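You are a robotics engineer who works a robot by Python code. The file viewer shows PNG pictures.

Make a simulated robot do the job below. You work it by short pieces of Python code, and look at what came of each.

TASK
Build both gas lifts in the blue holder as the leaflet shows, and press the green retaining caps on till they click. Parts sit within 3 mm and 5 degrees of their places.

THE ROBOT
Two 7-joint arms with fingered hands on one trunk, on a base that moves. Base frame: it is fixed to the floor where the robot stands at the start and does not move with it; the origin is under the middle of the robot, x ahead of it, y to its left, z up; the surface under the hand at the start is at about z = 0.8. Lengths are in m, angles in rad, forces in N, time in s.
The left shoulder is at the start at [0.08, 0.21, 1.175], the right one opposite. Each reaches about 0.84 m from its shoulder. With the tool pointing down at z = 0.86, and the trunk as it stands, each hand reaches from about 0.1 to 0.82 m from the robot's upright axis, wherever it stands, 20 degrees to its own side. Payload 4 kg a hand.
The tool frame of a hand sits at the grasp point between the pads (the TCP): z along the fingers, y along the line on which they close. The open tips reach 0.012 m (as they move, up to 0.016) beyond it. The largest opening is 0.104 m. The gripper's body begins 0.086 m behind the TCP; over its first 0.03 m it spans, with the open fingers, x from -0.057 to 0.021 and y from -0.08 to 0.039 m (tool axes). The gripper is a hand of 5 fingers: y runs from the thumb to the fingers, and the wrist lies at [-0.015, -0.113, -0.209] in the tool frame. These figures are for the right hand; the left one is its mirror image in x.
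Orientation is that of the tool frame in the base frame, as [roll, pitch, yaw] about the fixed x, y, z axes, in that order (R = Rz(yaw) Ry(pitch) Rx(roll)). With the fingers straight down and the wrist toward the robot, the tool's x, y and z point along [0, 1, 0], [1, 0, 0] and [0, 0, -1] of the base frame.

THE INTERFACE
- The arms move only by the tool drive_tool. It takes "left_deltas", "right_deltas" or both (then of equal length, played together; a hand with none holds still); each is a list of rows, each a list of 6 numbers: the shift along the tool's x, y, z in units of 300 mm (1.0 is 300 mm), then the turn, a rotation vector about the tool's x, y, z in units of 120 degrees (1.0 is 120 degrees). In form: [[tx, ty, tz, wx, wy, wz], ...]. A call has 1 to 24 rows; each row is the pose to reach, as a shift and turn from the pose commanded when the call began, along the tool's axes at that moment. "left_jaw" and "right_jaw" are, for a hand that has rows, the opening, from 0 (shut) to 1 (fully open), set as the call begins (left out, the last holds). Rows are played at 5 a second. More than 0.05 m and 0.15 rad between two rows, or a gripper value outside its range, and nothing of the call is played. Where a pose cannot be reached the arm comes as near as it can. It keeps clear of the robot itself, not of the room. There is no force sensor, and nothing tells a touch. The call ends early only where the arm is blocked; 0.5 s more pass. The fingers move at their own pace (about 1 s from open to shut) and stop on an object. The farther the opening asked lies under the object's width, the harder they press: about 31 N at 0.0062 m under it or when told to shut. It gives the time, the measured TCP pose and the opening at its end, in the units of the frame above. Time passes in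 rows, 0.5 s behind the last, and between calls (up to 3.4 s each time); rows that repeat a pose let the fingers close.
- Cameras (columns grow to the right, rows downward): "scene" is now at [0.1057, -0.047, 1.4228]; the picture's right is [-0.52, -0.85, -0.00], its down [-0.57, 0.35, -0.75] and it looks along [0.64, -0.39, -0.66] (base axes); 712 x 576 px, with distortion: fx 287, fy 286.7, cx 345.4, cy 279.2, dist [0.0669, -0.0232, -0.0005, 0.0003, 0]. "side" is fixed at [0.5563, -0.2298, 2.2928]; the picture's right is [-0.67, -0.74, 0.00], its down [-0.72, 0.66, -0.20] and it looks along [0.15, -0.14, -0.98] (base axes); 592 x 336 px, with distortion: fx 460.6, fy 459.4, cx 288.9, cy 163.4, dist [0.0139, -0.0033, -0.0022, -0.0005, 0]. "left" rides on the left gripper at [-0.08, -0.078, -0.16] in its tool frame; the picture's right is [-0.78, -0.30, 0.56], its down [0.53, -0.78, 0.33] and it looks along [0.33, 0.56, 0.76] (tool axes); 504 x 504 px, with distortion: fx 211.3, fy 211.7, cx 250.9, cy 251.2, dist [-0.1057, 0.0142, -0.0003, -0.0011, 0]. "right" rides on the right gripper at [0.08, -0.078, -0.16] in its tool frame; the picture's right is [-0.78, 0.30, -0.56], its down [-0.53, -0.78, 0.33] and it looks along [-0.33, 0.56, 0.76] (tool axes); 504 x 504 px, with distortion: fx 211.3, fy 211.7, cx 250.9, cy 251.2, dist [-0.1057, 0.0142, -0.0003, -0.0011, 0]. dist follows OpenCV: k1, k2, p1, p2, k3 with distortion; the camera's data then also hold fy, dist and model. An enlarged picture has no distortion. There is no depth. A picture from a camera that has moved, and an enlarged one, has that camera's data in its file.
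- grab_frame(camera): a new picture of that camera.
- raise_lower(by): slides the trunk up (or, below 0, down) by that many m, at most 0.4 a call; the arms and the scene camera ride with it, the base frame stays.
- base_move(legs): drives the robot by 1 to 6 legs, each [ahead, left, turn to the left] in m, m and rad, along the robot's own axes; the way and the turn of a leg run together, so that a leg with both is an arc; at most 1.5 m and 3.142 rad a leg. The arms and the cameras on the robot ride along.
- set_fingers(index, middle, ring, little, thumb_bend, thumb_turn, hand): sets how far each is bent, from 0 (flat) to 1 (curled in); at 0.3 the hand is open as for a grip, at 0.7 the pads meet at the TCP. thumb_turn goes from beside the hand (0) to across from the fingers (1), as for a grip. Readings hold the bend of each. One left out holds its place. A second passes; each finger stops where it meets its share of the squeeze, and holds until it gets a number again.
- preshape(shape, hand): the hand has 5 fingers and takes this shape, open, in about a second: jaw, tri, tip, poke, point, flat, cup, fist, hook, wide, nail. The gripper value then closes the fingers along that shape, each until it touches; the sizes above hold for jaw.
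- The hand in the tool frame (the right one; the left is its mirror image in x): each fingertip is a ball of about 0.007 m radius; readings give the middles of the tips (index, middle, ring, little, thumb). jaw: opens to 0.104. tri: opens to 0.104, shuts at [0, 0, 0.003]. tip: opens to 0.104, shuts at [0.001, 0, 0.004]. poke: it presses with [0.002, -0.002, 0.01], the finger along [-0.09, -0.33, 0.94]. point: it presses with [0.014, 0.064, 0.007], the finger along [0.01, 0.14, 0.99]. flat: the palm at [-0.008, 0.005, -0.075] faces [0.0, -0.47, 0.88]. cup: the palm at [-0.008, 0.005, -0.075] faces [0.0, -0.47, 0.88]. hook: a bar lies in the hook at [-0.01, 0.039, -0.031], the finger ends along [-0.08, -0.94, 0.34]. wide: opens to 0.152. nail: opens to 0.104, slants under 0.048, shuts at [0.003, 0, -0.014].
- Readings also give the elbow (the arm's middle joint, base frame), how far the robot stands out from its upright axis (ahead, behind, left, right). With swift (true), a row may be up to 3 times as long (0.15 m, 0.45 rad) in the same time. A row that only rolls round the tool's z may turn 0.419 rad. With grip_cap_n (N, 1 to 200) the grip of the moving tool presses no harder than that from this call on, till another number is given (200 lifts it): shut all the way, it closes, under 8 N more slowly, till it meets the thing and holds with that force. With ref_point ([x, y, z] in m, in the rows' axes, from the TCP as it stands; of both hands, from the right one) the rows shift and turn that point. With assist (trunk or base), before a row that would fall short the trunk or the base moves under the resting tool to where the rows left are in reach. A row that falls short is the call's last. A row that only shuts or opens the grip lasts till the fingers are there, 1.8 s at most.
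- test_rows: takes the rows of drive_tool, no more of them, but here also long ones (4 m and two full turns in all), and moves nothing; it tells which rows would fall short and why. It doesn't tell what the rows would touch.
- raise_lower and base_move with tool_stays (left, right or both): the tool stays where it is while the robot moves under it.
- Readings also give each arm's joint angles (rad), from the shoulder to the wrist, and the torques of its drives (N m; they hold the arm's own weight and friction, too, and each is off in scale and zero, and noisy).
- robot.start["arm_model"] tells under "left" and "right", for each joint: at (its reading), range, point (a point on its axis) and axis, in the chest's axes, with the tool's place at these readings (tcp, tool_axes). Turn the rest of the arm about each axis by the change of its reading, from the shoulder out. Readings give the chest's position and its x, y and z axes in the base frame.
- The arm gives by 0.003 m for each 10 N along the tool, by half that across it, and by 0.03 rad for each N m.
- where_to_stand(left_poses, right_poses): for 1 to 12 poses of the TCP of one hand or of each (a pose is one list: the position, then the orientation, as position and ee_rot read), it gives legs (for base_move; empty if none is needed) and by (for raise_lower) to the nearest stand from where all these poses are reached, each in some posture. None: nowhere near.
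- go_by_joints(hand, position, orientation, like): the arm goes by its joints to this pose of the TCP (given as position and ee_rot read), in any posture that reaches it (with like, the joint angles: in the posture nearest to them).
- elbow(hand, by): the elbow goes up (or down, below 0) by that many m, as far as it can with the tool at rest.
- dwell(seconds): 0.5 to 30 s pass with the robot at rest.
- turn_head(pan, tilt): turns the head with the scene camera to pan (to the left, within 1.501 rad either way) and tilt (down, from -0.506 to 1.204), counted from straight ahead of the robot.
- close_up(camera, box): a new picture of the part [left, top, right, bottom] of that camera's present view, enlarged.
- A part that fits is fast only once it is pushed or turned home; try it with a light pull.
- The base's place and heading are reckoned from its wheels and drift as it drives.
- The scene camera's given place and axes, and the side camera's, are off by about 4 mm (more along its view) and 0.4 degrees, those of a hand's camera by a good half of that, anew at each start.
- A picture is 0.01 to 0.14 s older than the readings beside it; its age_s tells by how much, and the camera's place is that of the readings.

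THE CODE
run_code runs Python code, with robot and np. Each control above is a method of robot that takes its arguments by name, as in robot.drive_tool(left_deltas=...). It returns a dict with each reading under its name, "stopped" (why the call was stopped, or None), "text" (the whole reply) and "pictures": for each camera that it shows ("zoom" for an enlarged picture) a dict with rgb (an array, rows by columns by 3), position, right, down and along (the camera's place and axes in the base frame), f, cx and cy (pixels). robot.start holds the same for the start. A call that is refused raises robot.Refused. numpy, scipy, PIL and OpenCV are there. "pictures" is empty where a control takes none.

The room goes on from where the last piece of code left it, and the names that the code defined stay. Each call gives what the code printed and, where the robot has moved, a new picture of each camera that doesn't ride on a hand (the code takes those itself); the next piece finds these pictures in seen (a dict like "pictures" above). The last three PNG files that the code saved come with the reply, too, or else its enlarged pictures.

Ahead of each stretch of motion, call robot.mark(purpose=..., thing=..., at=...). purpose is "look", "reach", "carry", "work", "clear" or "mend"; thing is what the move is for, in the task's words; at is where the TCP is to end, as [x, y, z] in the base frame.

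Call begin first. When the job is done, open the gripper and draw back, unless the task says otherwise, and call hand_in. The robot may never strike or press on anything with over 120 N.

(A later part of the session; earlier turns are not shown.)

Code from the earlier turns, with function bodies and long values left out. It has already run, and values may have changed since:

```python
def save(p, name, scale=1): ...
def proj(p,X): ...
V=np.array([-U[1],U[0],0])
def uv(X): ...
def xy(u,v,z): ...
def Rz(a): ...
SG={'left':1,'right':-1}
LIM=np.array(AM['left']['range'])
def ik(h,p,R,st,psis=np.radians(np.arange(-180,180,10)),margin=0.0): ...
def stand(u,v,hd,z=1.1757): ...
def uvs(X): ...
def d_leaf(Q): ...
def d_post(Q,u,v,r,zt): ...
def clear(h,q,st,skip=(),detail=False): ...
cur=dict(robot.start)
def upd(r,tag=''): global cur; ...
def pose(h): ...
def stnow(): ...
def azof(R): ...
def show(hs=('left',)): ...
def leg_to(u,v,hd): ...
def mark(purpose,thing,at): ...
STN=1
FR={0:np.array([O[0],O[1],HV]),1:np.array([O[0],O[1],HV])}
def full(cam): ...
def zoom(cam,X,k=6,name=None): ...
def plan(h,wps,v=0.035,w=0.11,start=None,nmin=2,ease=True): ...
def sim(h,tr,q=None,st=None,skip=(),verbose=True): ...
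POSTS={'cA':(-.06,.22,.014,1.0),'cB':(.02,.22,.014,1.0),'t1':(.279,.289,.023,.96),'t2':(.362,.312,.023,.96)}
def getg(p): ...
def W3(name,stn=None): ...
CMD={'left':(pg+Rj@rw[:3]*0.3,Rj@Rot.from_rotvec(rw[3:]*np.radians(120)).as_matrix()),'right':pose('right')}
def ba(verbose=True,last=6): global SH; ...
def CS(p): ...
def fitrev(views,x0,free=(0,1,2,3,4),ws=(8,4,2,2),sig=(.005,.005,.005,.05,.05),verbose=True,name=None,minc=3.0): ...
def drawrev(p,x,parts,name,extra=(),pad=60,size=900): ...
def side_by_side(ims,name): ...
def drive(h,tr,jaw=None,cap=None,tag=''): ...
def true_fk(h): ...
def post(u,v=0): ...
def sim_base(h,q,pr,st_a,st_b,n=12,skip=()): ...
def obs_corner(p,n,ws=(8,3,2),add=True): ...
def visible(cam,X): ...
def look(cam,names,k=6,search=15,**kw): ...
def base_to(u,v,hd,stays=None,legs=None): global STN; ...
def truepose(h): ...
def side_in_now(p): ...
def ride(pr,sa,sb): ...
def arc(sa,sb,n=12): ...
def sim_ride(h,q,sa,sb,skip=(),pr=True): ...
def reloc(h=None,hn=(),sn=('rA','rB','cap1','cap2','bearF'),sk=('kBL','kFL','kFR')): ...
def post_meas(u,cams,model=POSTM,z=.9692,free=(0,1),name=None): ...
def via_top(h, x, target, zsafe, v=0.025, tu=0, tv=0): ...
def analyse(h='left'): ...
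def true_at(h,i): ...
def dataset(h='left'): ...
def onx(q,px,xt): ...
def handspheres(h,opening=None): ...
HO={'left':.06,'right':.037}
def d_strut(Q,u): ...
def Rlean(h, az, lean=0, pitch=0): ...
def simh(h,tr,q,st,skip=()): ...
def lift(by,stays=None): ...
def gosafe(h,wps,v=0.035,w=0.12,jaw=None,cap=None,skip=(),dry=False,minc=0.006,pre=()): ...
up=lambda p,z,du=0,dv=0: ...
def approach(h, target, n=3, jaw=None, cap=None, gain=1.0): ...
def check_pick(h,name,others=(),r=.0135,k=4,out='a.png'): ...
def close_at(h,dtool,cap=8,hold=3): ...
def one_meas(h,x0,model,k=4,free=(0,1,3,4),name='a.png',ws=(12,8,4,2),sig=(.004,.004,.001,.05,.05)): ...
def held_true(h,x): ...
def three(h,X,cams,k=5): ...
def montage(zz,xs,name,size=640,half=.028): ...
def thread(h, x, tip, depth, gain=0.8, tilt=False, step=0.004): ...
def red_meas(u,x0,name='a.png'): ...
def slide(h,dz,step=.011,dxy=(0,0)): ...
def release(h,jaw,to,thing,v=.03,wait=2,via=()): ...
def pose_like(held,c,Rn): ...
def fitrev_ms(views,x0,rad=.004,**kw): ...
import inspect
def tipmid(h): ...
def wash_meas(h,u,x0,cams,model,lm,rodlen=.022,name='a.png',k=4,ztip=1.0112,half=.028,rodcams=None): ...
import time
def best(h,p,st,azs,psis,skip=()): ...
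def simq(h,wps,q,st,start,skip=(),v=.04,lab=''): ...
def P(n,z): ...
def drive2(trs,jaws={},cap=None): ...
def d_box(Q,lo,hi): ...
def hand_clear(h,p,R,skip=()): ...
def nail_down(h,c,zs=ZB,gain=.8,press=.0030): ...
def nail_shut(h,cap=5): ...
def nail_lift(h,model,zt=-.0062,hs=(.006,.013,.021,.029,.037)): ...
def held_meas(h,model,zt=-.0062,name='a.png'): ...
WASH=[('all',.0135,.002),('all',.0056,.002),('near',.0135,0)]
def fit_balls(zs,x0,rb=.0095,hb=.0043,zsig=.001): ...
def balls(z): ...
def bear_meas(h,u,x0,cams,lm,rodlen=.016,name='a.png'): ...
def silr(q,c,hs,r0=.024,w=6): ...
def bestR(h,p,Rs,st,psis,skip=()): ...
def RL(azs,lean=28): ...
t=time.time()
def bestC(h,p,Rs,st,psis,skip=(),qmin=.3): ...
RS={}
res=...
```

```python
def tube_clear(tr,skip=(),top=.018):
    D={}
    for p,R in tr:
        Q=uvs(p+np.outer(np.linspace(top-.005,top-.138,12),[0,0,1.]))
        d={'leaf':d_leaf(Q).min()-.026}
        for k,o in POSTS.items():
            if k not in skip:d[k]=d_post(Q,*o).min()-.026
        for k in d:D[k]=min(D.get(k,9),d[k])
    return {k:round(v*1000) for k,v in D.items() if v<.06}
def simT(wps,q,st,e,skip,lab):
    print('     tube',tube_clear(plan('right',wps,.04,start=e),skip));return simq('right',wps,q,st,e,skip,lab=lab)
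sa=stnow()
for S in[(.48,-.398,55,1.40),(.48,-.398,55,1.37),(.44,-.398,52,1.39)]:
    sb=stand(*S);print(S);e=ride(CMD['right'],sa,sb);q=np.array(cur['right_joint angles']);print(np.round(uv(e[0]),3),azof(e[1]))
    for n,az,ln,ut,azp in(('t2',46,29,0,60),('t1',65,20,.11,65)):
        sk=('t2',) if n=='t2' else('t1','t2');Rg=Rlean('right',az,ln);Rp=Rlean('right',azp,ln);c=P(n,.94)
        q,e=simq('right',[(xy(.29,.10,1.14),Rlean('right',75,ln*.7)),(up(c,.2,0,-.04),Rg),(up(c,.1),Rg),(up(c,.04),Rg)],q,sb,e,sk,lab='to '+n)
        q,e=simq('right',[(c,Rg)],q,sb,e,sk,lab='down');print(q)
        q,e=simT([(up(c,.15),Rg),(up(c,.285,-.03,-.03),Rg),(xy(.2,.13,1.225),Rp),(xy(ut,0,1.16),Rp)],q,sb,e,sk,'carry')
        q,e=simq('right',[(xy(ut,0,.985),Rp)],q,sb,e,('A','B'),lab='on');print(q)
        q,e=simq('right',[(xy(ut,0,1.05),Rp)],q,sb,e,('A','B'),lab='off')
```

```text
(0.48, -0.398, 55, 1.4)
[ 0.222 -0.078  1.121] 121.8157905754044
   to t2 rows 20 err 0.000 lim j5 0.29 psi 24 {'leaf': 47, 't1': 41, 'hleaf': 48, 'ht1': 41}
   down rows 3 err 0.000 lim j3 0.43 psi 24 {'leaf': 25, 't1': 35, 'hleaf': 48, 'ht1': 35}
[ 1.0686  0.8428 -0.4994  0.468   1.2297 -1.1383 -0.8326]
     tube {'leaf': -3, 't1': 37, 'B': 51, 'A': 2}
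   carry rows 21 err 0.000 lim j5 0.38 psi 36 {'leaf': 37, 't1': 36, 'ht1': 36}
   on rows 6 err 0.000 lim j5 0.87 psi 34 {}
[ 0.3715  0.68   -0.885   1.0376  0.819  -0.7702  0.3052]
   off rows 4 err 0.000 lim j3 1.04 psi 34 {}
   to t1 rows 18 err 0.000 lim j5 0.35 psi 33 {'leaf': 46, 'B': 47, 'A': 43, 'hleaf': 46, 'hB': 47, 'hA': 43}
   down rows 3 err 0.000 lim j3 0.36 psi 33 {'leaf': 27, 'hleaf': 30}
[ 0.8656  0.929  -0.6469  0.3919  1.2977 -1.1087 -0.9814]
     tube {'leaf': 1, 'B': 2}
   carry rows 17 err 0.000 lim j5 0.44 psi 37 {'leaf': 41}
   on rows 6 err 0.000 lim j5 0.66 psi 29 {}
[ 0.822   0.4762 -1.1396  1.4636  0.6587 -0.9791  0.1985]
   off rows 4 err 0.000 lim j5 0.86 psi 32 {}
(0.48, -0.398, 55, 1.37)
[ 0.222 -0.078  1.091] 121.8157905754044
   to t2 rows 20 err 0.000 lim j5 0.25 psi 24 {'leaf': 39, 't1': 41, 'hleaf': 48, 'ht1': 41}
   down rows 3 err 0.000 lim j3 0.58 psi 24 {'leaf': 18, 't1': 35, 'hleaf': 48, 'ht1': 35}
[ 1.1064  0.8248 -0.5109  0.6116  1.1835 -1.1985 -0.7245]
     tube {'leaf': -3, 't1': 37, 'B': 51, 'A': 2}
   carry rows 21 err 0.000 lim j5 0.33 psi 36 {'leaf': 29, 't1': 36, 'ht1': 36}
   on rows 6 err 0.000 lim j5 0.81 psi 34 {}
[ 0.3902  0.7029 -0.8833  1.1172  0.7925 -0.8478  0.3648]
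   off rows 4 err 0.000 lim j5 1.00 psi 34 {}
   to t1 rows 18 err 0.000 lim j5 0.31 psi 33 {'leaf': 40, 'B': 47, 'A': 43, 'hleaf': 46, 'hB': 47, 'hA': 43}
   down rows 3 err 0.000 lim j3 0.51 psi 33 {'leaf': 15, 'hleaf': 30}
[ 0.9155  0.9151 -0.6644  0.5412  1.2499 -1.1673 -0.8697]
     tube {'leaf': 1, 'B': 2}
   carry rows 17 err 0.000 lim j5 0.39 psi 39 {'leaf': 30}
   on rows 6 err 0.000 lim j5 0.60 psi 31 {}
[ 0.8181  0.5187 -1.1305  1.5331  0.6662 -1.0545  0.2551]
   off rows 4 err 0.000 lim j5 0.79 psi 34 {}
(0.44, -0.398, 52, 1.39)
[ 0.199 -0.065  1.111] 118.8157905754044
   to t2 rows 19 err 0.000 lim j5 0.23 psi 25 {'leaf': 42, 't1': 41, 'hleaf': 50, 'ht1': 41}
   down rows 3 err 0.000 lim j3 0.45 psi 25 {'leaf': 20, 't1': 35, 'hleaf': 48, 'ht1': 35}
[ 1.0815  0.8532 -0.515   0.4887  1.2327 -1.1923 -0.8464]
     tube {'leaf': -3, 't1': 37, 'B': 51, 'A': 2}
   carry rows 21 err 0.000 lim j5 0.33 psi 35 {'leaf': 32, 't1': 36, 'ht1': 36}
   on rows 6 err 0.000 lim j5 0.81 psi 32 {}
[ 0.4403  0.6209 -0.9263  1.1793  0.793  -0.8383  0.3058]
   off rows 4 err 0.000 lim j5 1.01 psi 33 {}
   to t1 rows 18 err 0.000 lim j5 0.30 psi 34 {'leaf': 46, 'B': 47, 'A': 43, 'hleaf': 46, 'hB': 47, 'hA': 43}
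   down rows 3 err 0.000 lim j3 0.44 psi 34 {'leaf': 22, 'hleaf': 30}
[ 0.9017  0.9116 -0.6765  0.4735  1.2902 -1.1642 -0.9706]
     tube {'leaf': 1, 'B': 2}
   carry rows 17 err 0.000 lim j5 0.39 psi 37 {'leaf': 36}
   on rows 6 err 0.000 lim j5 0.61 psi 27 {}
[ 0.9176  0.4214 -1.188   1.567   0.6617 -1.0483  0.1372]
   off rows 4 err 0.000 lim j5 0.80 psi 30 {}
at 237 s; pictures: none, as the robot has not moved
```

```python
p0,R0=CMD['left']
release('left',.034/.104,(up(p0,.03),R0),'fourth grey washer',v=.02)
zz=three('scene',xy(.11,0,.995),('scene','right','left'),6)
x=fitrev_ms([(CS(z_),WASH) for z_ in zz[:2]],np.r_[xy(.11,0,.9942),0,0],ws=(6,4,2));montage(zz,[(x,WASH)],'a.png')
S3=(.48,-.398,55);sa=stnow();sa2=sa[:3]+(1.40,);sb=stand(*S3,1.40)
for h in SG:sim_ride(h,np.array(cur[h+'_joint angles']),sa2,sb)
print(leg_to(*S3),cur['stands out'])
```

```text
rows 5 err 0.0000 lim 0.22 psi 25 q [ 1.33  0.51 -1.06  2.23  0.96 -1.79 -0.35] {'table': 0.076, 'B': 0.012, 'A': 0.047}
  meas-cmd mm [ 1.8 -0.3  1.4] rot mrad [ 1.2 12.5  5.9]
t 239.5 base uv [-0.0166 -0.3961  1.2692] hd -48.0
left uv [ 111.5    5.8 1022.4] az -87.7 tilt [ 0.23 -0.68] w 0.0337 psi 26 elbow [-0.1808 -0.0686  1.0041] q [1.288, 0.517, -1.049, 2.222, 0.97, -1.777, -0.326]
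rev [109.89   1.01 994.36] tilt deg [-0.13 -0.39] inl 115 of 300
[[ 0.118  0.004  1.154 -0.017 -0.396]
 [ 0.059 -0.044  1.154  0.06  -0.466]
 [ 0.018 -0.108  1.154  0.154 -0.507]
 [-0.    -0.181  1.154  0.257 -0.516]
 [ 0.006 -0.257  1.154  0.357 -0.491]
 [ 0.06  -0.357  1.154  0.48  -0.398]]
left ride {}
[[ 0.358 -0.222  1.122 -0.017 -0.396]
 [ 0.359 -0.181  1.122  0.06  -0.466]
 [ 0.346 -0.141  1.122  0.154 -0.507]
 [ 0.321 -0.108  1.122  0.257 -0.516]
 [ 0.287 -0.084  1.122  0.357 -0.491]
 [ 0.226 -0.072  1.122  0.48  -0.398]]
right ride {}
[-0.03688283841707133, -0.5692562146347817, 1.7982164085231735] [0.463, 0.27, 0.415, 0.411]
at 240 s; pictures: scene, side, a.png
```

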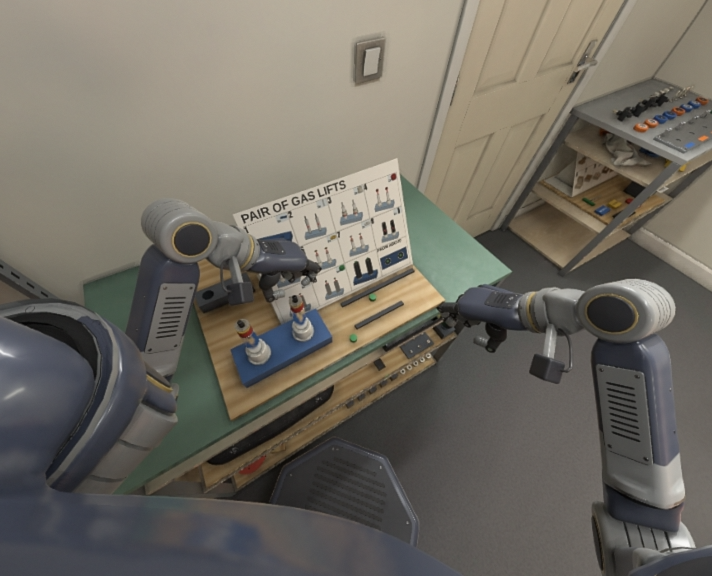

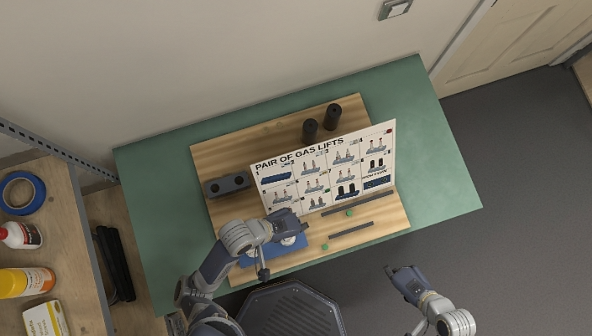

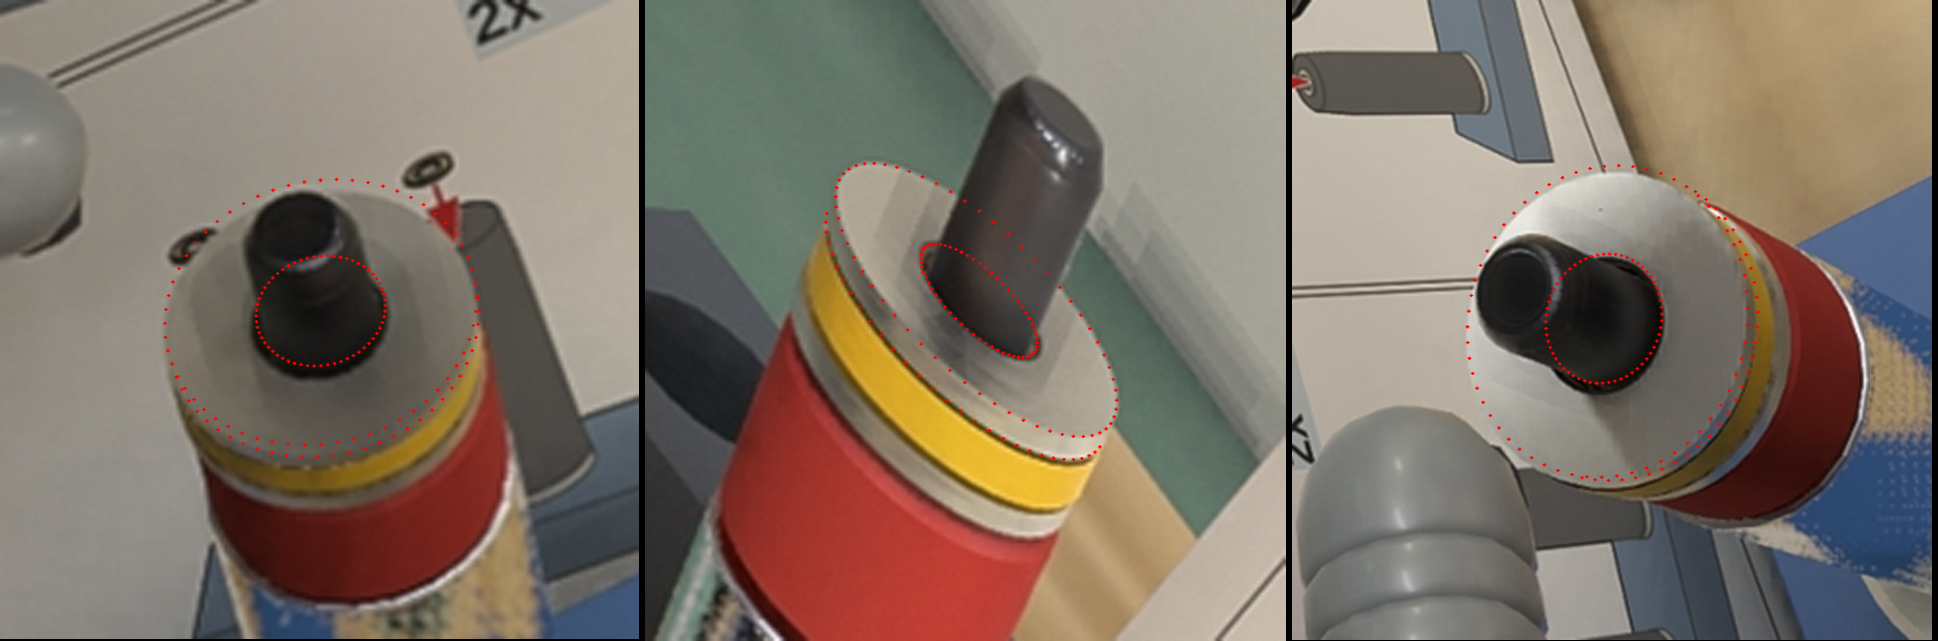

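```python
mark('reach','first black tube',P('t2',.94))
lift(1.40-stnow()[3])
base_to(*S3)
save(full('left'),'b.png')
reloc('left',('cap1','kFL','kFR'),sn=('rA','rB','cap1','cap2'))
```

```text
left meas-cmd [3.5 2.3 0.8]
right meas-cmd [-0.4 -2.4  1.5]
t 246.3 base uv [ 0.4788 -0.3915  1.4007] hd 56.4
left uv [  53.6 -358.2 1153.5] az 16.2 tilt [0.67 0.59] w 0.0337 psi 26 elbow [ 0.1993 -0.6259  1.134 ] q [1.3, 0.522, -1.061, 2.222, 0.976, -1.772, -0.323]
right uv [ 215.   -69.8 1122.7] az 122.6 tilt [-0.19 -0.19] w 0.0372 psi 29 elbow [ 0.5345 -0.0205  1.1434] q [0.934, 0.565, -1.059, 1.995, 1.025, -1.667, -0.564]
left meas-cmd [-4.2 10.9  1.7] [-14.8  -4.5  -4. ]
right meas-cmd [2.1 8.3 1.9] [ 4.4  1.7 -9.8]
scene rA off mm [-6.01 -1.73] d 29.01 inl 1.00 
scene rB off mm [-15.25  24.22] d 30.03 inl 0.18 REJ
scene cap1 off mm [-4.94  0.18] d 18.56 inl 0.94 
scene cap2 off mm [-5.37  0.59] d 18.22 inl 1.00 
BA n 452 rms px 0.19 frame [ 0.6549 -0.164  -0.4216] sd [0.785  0.9039 1.3266]
  out ('right', 55) kFR [ 0.1278 -1.9727]
  out ('right', 64) kBR [-2.5871 -0.7317]
scene kBL off mm [ 2.77 -2.15] 4 6 REJ
scene kFL off mm [ 0.07 -0.41] 18 20 
scene kFR off mm [ 0.24 -0.43] 20 20 
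left cap1 off mm [1.18 0.97] d 18.50 inl 0.83 
left kFL off mm [0.35 1.  ] 20 20 
left kFR off mm [1.12 1.09] 20 20 
BA n 457 rms px 0.19 frame [ 0.6547 -0.1643 -0.4215] sd [0.6782 0.7663 1.2404]
('scene', 112) [ 0.01  0.03 -0.1   0.08  0.35 -0.26]
('left', 112) true-given (tool axes) [ 3.  -0.8  1.1] true cam in read tool [ -78.4  -78.3 -159.7] rot [-0.4 -0.1  0.3]
  out ('right', 55) kFR [ 0.1283 -1.972 ]
  out ('right', 64) kBR [-2.5979 -0.7338]
at 246 s; pictures: scene, side, b.png
```

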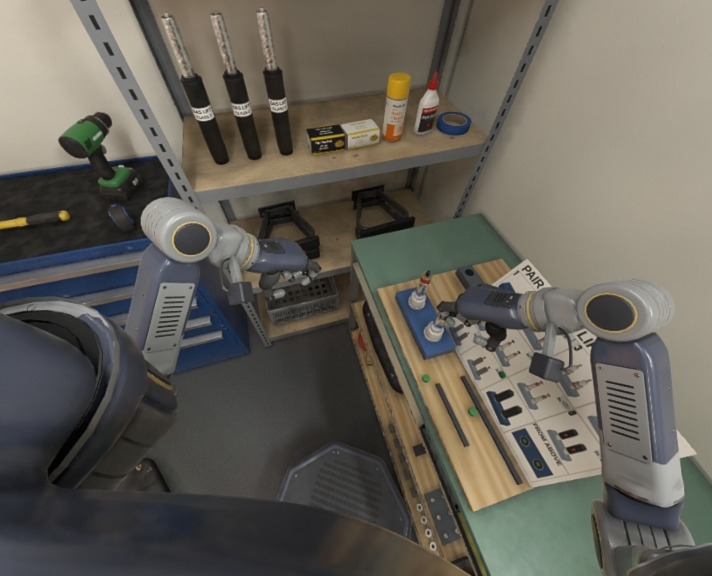

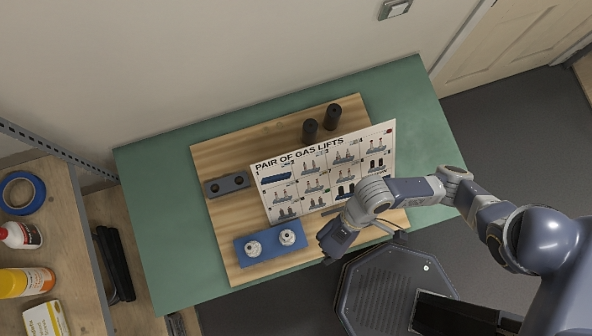

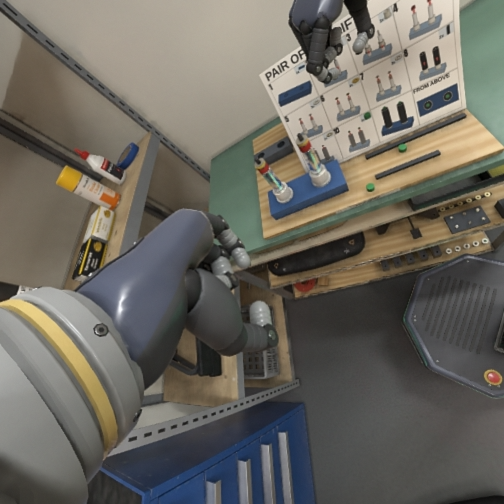

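```python
CMD['right']=(pose('right')[0]+.0015*V,Rz(-.0098)@CMD['right'][1]);CMD['left']=(pose('left')[0],Rz(-.004)@CMD['left'][1])
upd(robot.preshape(shape='tri',hand='right'));print(cur['right_fingertips'])
st=stnow();Rg=Rlean('right',46,28);c=P('t2',.94)
wps=[(xy(.30,.09,1.145),Rlean('right',80,16)),(up(c,.2,0,-.035),Rg),(up(c,.11),Rg),(up(c,.045),Rg)]
tr=gosafe('right',wps,v=.04,w=.125,dry=True,skip=('t2',))
q=sim('right',tr,skip=('t2',),verbose=False);simq('right',[(c,Rg)],q,st,tr[-1],('t2',));
```

```text
[[0.0082, 0.0582, 0.0027], [-0.0088, 0.056, 0.0048], [-0.0254, -0.0069, -0.0556], [-0.037, -0.0072, -0.0617], [0.0023, -0.0584, 0.0021]]
rows 18 err 0.0000 lim 0.24 psi 24 q [ 1.16  0.79 -0.54  0.73  1.15 -1.22 -0.66] {'leaf': 0.049, 'wall': 0.071, 't1': 0.043}
      hand {}
    rows 3 err 0.000 lim j3 0.50 psi 24 {'leaf': 24, 't1': 35, 'hleaf': 47, 'ht1': 35}
at 247 s; pictures: scene, side
```

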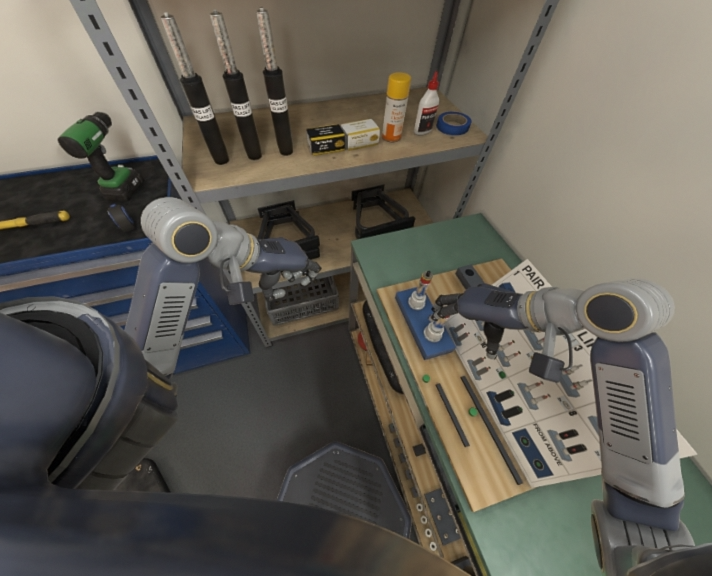

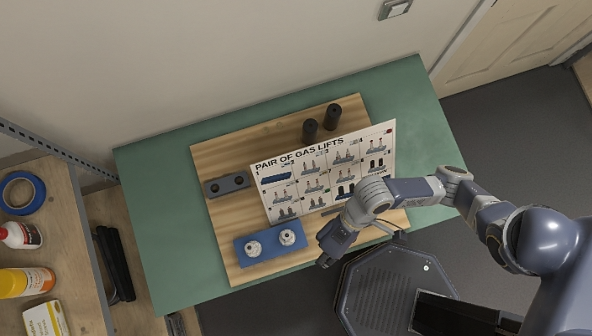

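```python
drive('right',tr,jaw=.070/.104);show(('right',))
save(full('right'),'b.png')
d=check_pick('right','t2',('t1','br2','br1'),r=.0225,k=2.5);print(cur['right_fingertips'])
```

```text
meas-cmd mm [-0.8 -2.7 -2. ] rot mrad [ 0.9  6.6 -3. ]
t 252.0 base uv [ 0.4818 -0.3938  1.4014] hd 56.0
right uv [363.6 312.3 983. ] az 45.8 tilt [-18.65 -19.62] w 0.0688 psi 23 elbow [0.5759 0.0145 1.172 ] q [1.168, 0.77, -0.52, 0.763, 1.129, -1.237, -0.648]
right t2 off mm [ 1.01 -2.16] d 10.95 inl 0.71 
right t1 off mm [ 1.45 -1.89] d 11.00 inl 1.00 
right br2 off mm [ 1.69 -2.07] d 11.70 inl 0.91 
right br1 off mm [ 1.15 -2.08] d 11.54 inl 0.93 
BA n 461 rms px 0.19 frame [ 0.6543 -0.1643 -0.422 ] sd [0.615  0.6489 1.1564]
('right', 114) true-given (tool axes) [-1.2  3.6 -0.8] true cam in read tool [  79.7  -76.1 -158.9] rot [ 0.3  0.3 -0.2]
  out ('right', 55) kFR [ 0.1314 -1.9752]
  out ('right', 64) kBR [-2.5914 -0.7237]
true [363.4 313.5 982.7] part in tool [-13.6   0.4  21.8] tips [0.0091, 0.0419, 0.004] [-0.0003, -0.0434, 0.0027]
[[0.0091, 0.0419, 0.004], [-0.0091, 0.0417, 0.004], [-0.0254, -0.0071, -0.0555], [-0.0358, -0.0085, -0.0621], [-0.0003, -0.0434, 0.0027]]
at 252 s; pictures: scene, side, b.png, a.png
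```

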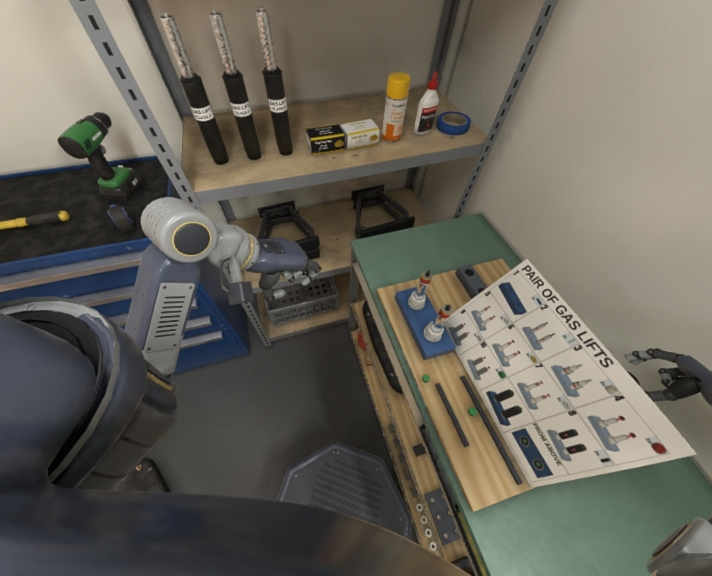

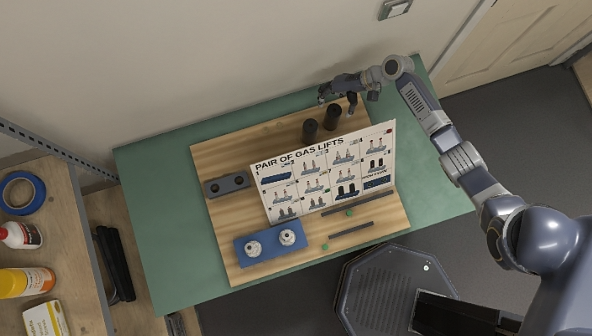

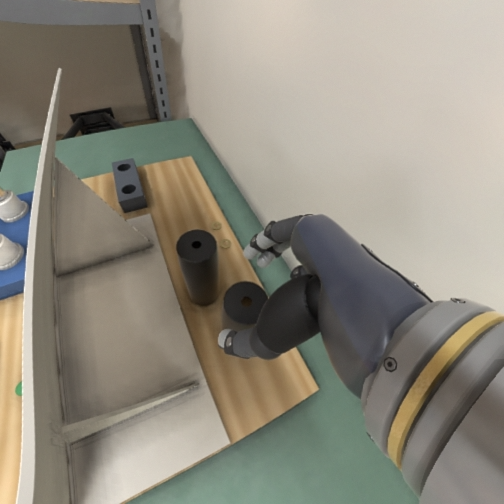

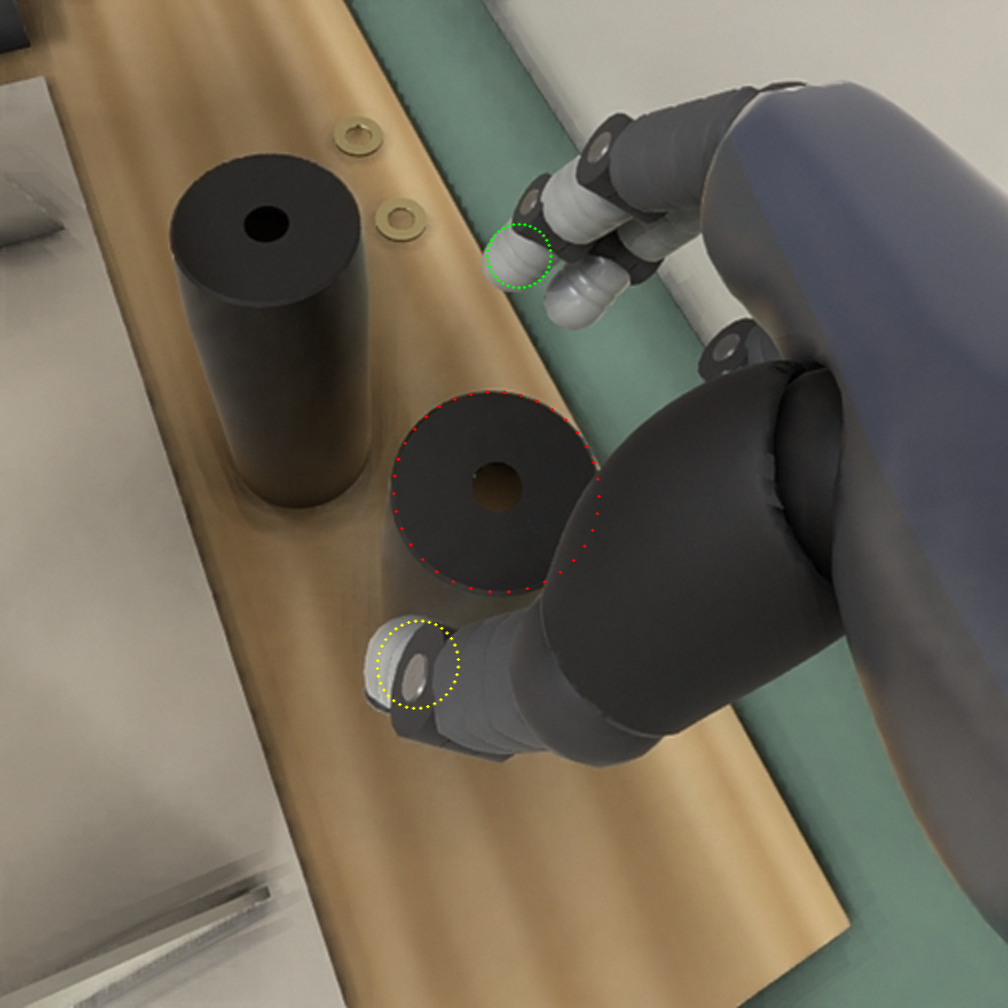

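```python
p,R=truepose('right');gp=np.array([.0003,-.0007,.0035])
approach('right',P('t2',.9385)-R@gp,n=4,gain=.8)
look('right',['t2','t1','br2','br1'],k=5,search=10);ba(False,last=1)
p,R=truepose('right');print('axis in tool',np.round((R.T@(np.r_[W3('t2')[:2],(p+R@gp)[2]]-p)-gp)*1000,1),np.round(uv(p+R@gp)*1000,1))
z=zoom('right',W3('t2'),2.5,'a.png')
```

```text
shift [  1.8   3.3 -41.3]
  meas-cmd mm [-3.6 -3.5 -3.3] rot mrad [ 4.3  8.9 -2.5]
t 253.0 base uv [ 0.4818 -0.3932  1.4014] hd 56.0
right uv [362.  314.7 940.4] az 45.9 tilt [-18.74 -19.81] w 0.0688 psi 22 elbow [0.5644 0.0247 1.1773] q [1.112, 0.791, -0.485, 0.571, 1.171, -1.155, -0.789]
right t2 off mm [ 0.44 -0.58] d 11.17 inl 0.99 
right t1 off mm [ 0.09 -0.59] d 11.09 inl 1.00 
right br2 off mm [-0.03 -0.7 ] d 11.54 inl 0.88 
right br1 off mm [-0.14 -0.62] d 11.45 inl 0.80 
BA n 465 rms px 0.19 frame [ 0.6542 -0.1643 -0.4221] sd [0.5762 0.5885 1.1237]
('right', 115) true-given (tool axes) [-1.3  3.2  0.6] true cam in read tool [  79.3  -76.3 -160.7] rot [-0.3  0.6 -0.2]
  out ('right', 55) kFR [ 0.1341 -1.968 ]
  out ('right', 64) kBR [-2.5856 -0.7234]
axis in tool [-1.3 -1.6 -0.7] [362.3 315.  938.8]
at 253 s; pictures: scene, side, a.png
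```

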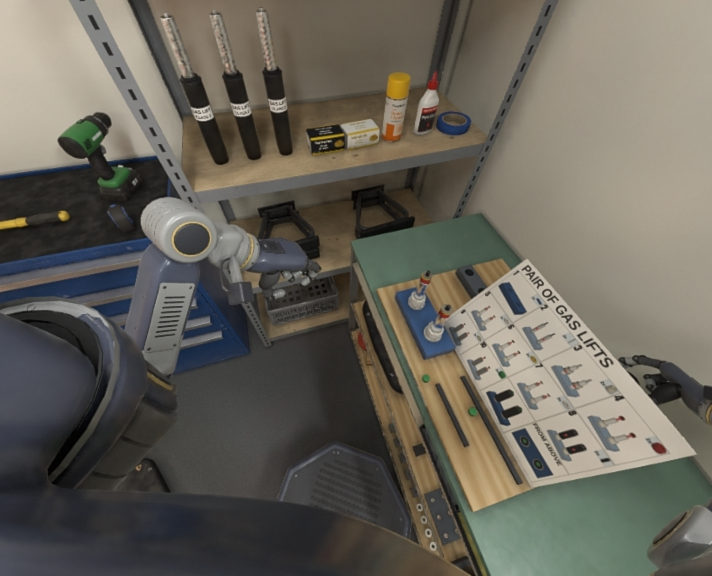

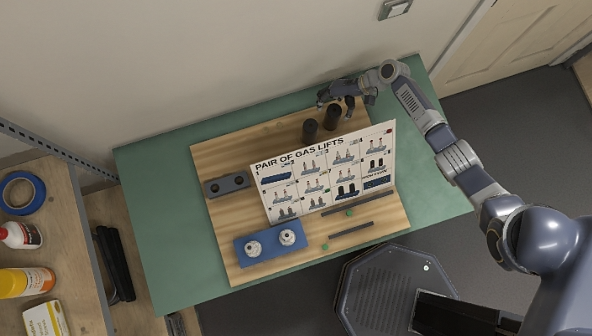

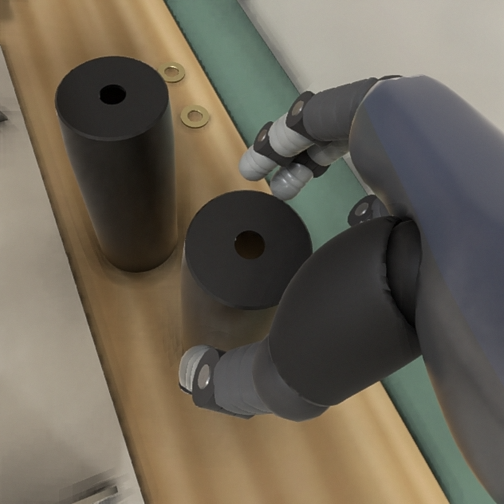

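```python
close_at('right',(-1.1,-1.2,-.6),cap=20,hold=3);print(cur['right_fingertips'],cur['right_joint torques'])
mark('carry','first black tube',xy(0,0,.985))
p,R=CMD['right'];drive('right',[(p+[0,0,k],R) for k in(.006,.018,.034)]);show(('right',));print(cur['right_fingertips'],cur['right_joint torques'])
look('right',['t1','br2','br1'],k=5,search=10);ba(False,last=1)
TL=.1432
TUBE=[('all',.0055,TL),('all',.0222,TL),('sil',.0245,.003,.11,25)]
p,R=truepose('right');x0=np.r_[p+R@gp+[0,0,.019-TL],0,0]
z=zoom('right',p,2.5);getg(z);z2=zoom('side',x0[:3]+[0,0,.07],6);getg(z2)
x=fitrev([(CS(z),TUBE),(CS(z2),TUBE)],x0,ws=(10,6,3,2),sig=(.005,.005,.002,.04,.04))
side_by_side([drawrev(CS(z),x,TUBE,None,size=800),drawrev(CS(z2),x,TUBE,None,size=800)],'a.png');H=held_true('right',x);print(H)
```

```text
meas-cmd mm [-2.3 -2.9 -2.7] rot mrad [ 2.2  6.2 -5.5]
t 254.3 base uv [ 0.4817 -0.393   1.4014] hd 56.0
right uv [364.8 315.5 941. ] az 45.7 tilt [-18.75 -19.59] w 0.0447 psi 22 elbow [0.5671 0.0235 1.1755] q [1.115, 0.792, -0.485, 0.571, 1.169, -1.159, -0.792]
[0.0085, 0.0271, 0.0041] [0.0003, -0.0334, 0.0032]
[[0.0085, 0.0271, 0.0041], [-0.0079, 0.0292, 0.004], [-0.0254, -0.0071, -0.0555], [-0.0358, -0.0085, -0.0621], [0.0003, -0.0334, 0.0032]] [1.22, 15.13, 1.13, 5.21, 0.45, -0.19, 0.05]
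  meas-cmd mm [-1.7 -3.1 -1.2] rot mrad [ 2.2  6.2 -5.5]
t 255.3 base uv [ 0.4817 -0.393   1.4016] hd 56.0
right uv [365.5 315.2 976.5] az 45.7 tilt [-18.75 -19.59] w 0.039 psi 24 elbow [0.5748 0.019  1.1755] q [1.169, 0.782, -0.536, 0.724, 1.152, -1.222, -0.672]
[[0.0081, 0.0258, 0.0043], [-0.0085, 0.0275, 0.0038], [-0.0251, -0.0068, -0.0633], [-0.0356, -0.0063, -0.0695], [0.0, -0.0303, 0.0022]] [0.84, 16.99, 2.26, 6.49, 1.22, -0.02, 0.13]
right t1 off mm [-0.83 -0.86] d 11.02 inl 1.00 
right br2 off mm [-1.14 -1.21] d 11.61 inl 1.00 
right br1 off mm [-1.21 -1.18] d 11.61 inl 0.96 
BA n 468 rms px 0.19 frame [ 0.6541 -0.1641 -0.422 ] sd [0.5521 0.5585 1.1134]
('right', 117) true-given (tool axes) [-1.7  2.5 -0.3] true cam in read tool [  79.6  -75.6 -158.7] rot [-0.5  1.3  0.1]
  out ('right', 55) kFR [ 0.1381 -1.9654]
  out ('right', 64) kBR [-2.5911 -0.7247]
rev [360.24 312.47 848.61] tilt deg [2.39 0.8 ] inl 129 of 340
(array([-0.0541,  0.0015,  0.1156]), array([ 0.4355, -0.024 , -0.8999]))
at 255 s; pictures: scene, side, a.png
```

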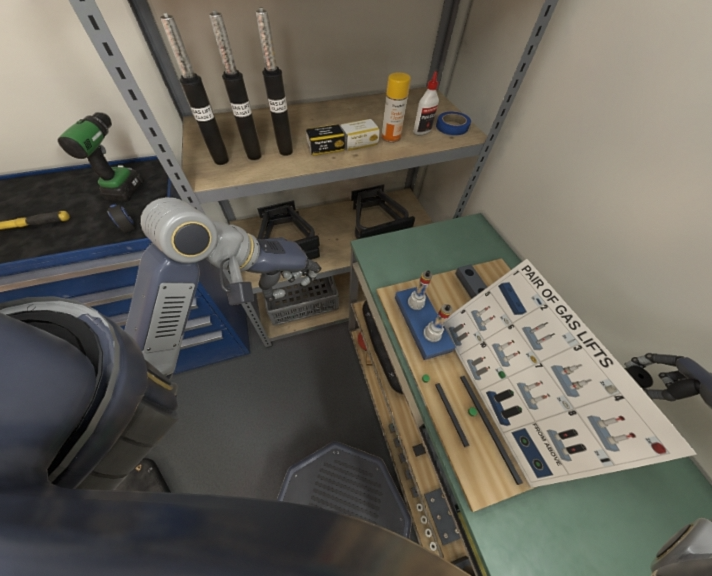

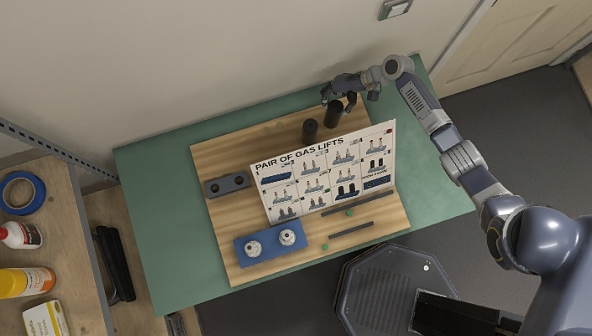

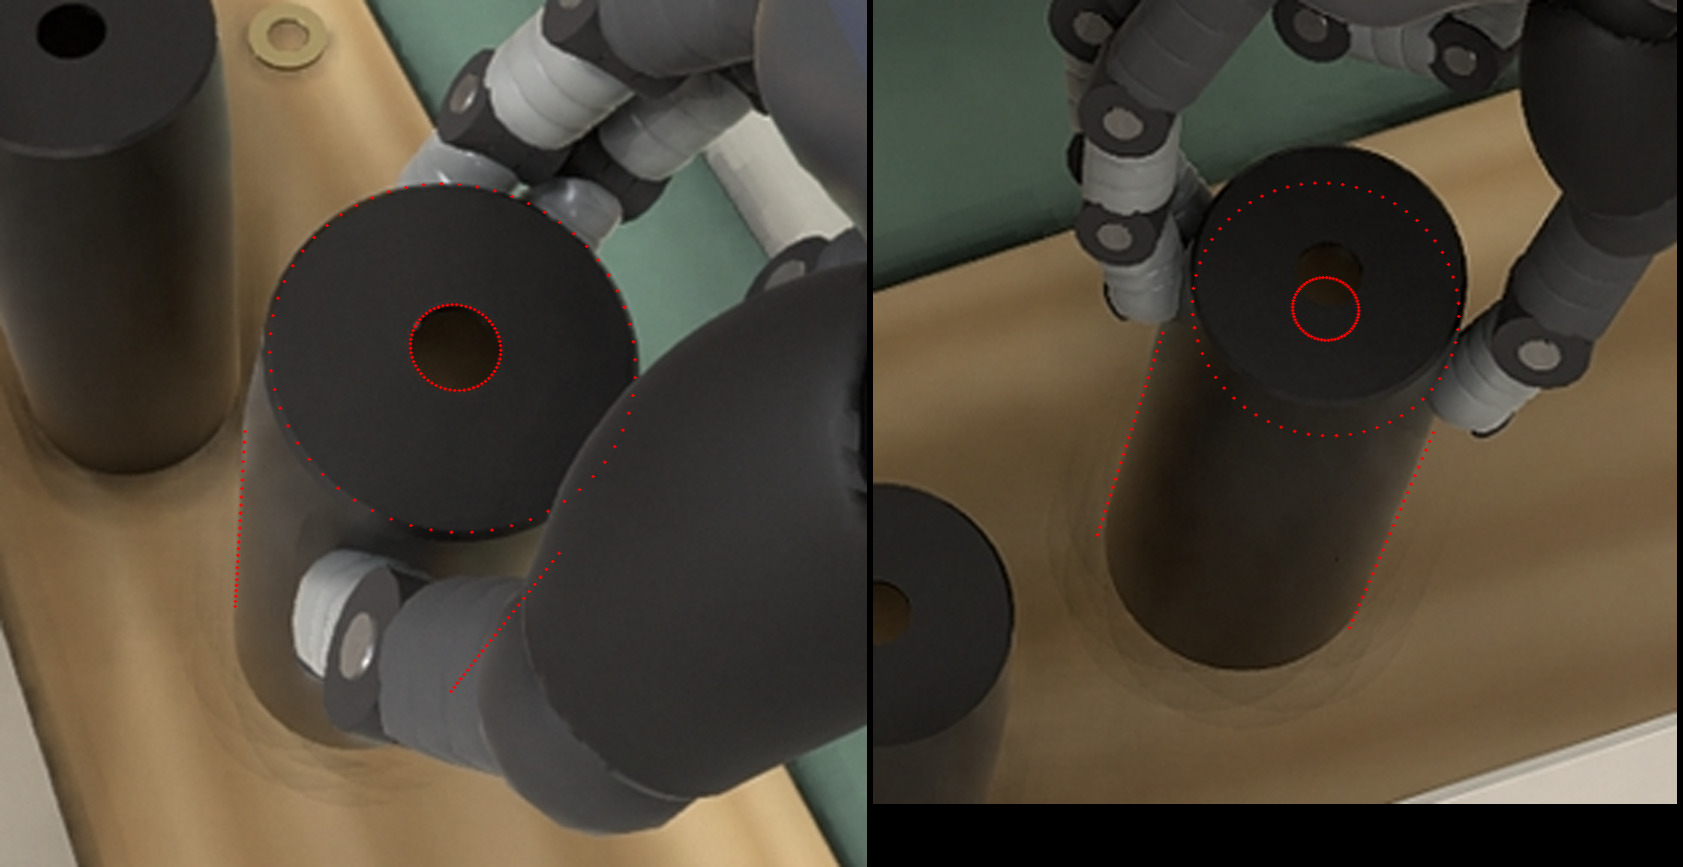

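```python
look('side',['t1','br2','br1','rA','rB','cap1','cap2'],k=6,search=25);ba(False,last=1)
z2=zoom('side',x0[:3]+[0,0,.07],6);getg(z2)
TUBE=[('all',.0055,TL),('all',.0222,TL),('sil',.0245,.003,.10,25)]
x=fitrev([(CS(z),TUBE),(CS(z2),TUBE+[('near',.0245,0.001)])],x0,ws=(10,6,3,2),sig=(.005,.005,.002,.04,.04))
side_by_side([drawrev(CS(z),x,TUBE,None,size=800),drawrev(CS(z2),x,TUBE+[('near',.0245,0.001)],None,size=800)],'a.png');H=held_true('right',x);print(H)
```

```text
side t1 off mm [0.23 0.04] d 10.98 inl 0.61 
side br2 off mm [-0.1   0.06] d 21.86 inl 0.70 
side br1 off mm [0.18 0.31] d 22.04 inl 0.71 
side rA off mm [0.12 0.05] d 29.18 inl 1.00 
side rB off mm [ 0.01 -0.03] d 29.20 inl 1.00 
side cap1 off mm [ 0.26 -0.06] d 18.20 inl 0.90 
side cap2 off mm [0.16 0.04] d 18.19 inl 0.97 
BA n 475 rms px 0.19 frame [ 0.6541 -0.1641 -0.4219] sd [0.5503 0.5572 1.1106]
('right', 117) true-given (tool axes) [-1.7  2.5 -0.3] true cam in read tool [  79.6  -75.6 -158.7] rot [-0.4  1.4  0.1]
  out ('right', 55) kFR [ 0.1409 -1.9527]
  out ('right', 64) kBR [-2.5878 -0.7351]
rev [360.36 312.46 848.66] tilt deg [2.37 0.79] inl 136 of 370
(array([-0.0541,  0.0015,  0.1155]), array([ 0.4358, -0.0239, -0.8997]))
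at 255 s; pictures: a.png
```

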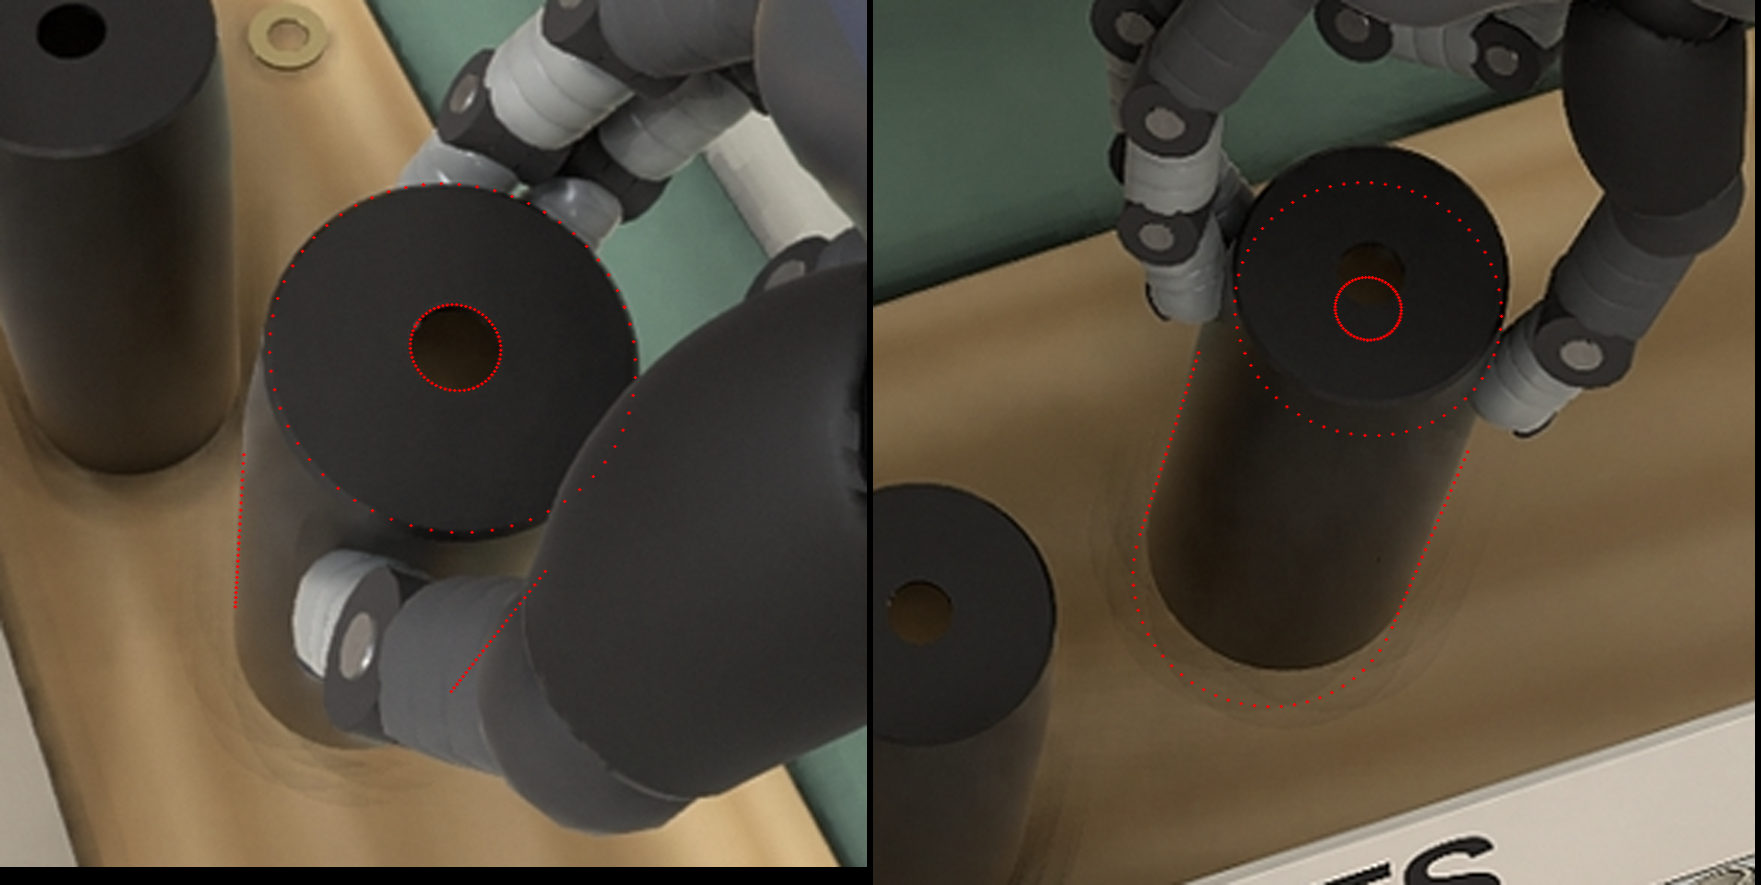

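```python
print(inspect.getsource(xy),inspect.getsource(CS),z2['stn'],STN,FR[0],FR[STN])
def CN(p):
    q=dict(CS(p))
    if p['stn']==STN:return q
    a,b=FR[p['stn']],FR[STN];Q=Rz(b[2]-a[2]);q['position']=Q@(q['position']-[a[0],a[1],0])+[b[0],b[1],0]
    for k in('right','down','along'):q[k]=Q@q[k]
    return q
print(np.round(proj(CN(z2),W3('t1'))-proj(CS(z2),W3('t1',z2['stn'])),2))
x=fitrev([(CS(z),TUBE),(CN(z2),TUBE+[('near',.0245,0.001)])],x0,ws=(10,6,3,2),sig=(.005,.005,.002,.04,.04))
side_by_side([drawrev(CS(z),x,TUBE,None,size=800),drawrev(CN(z2),x,TUBE+[('near',.0245,0.001)],None,size=800)],'a.png');H=held_true('right',x);print(H)
```

```text
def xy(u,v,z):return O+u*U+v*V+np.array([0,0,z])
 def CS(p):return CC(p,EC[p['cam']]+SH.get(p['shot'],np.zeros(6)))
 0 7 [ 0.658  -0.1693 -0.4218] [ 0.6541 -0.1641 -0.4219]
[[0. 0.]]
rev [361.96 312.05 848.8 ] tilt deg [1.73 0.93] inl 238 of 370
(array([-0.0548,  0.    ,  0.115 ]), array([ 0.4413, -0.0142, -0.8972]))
at 255 s; pictures: a.png
```

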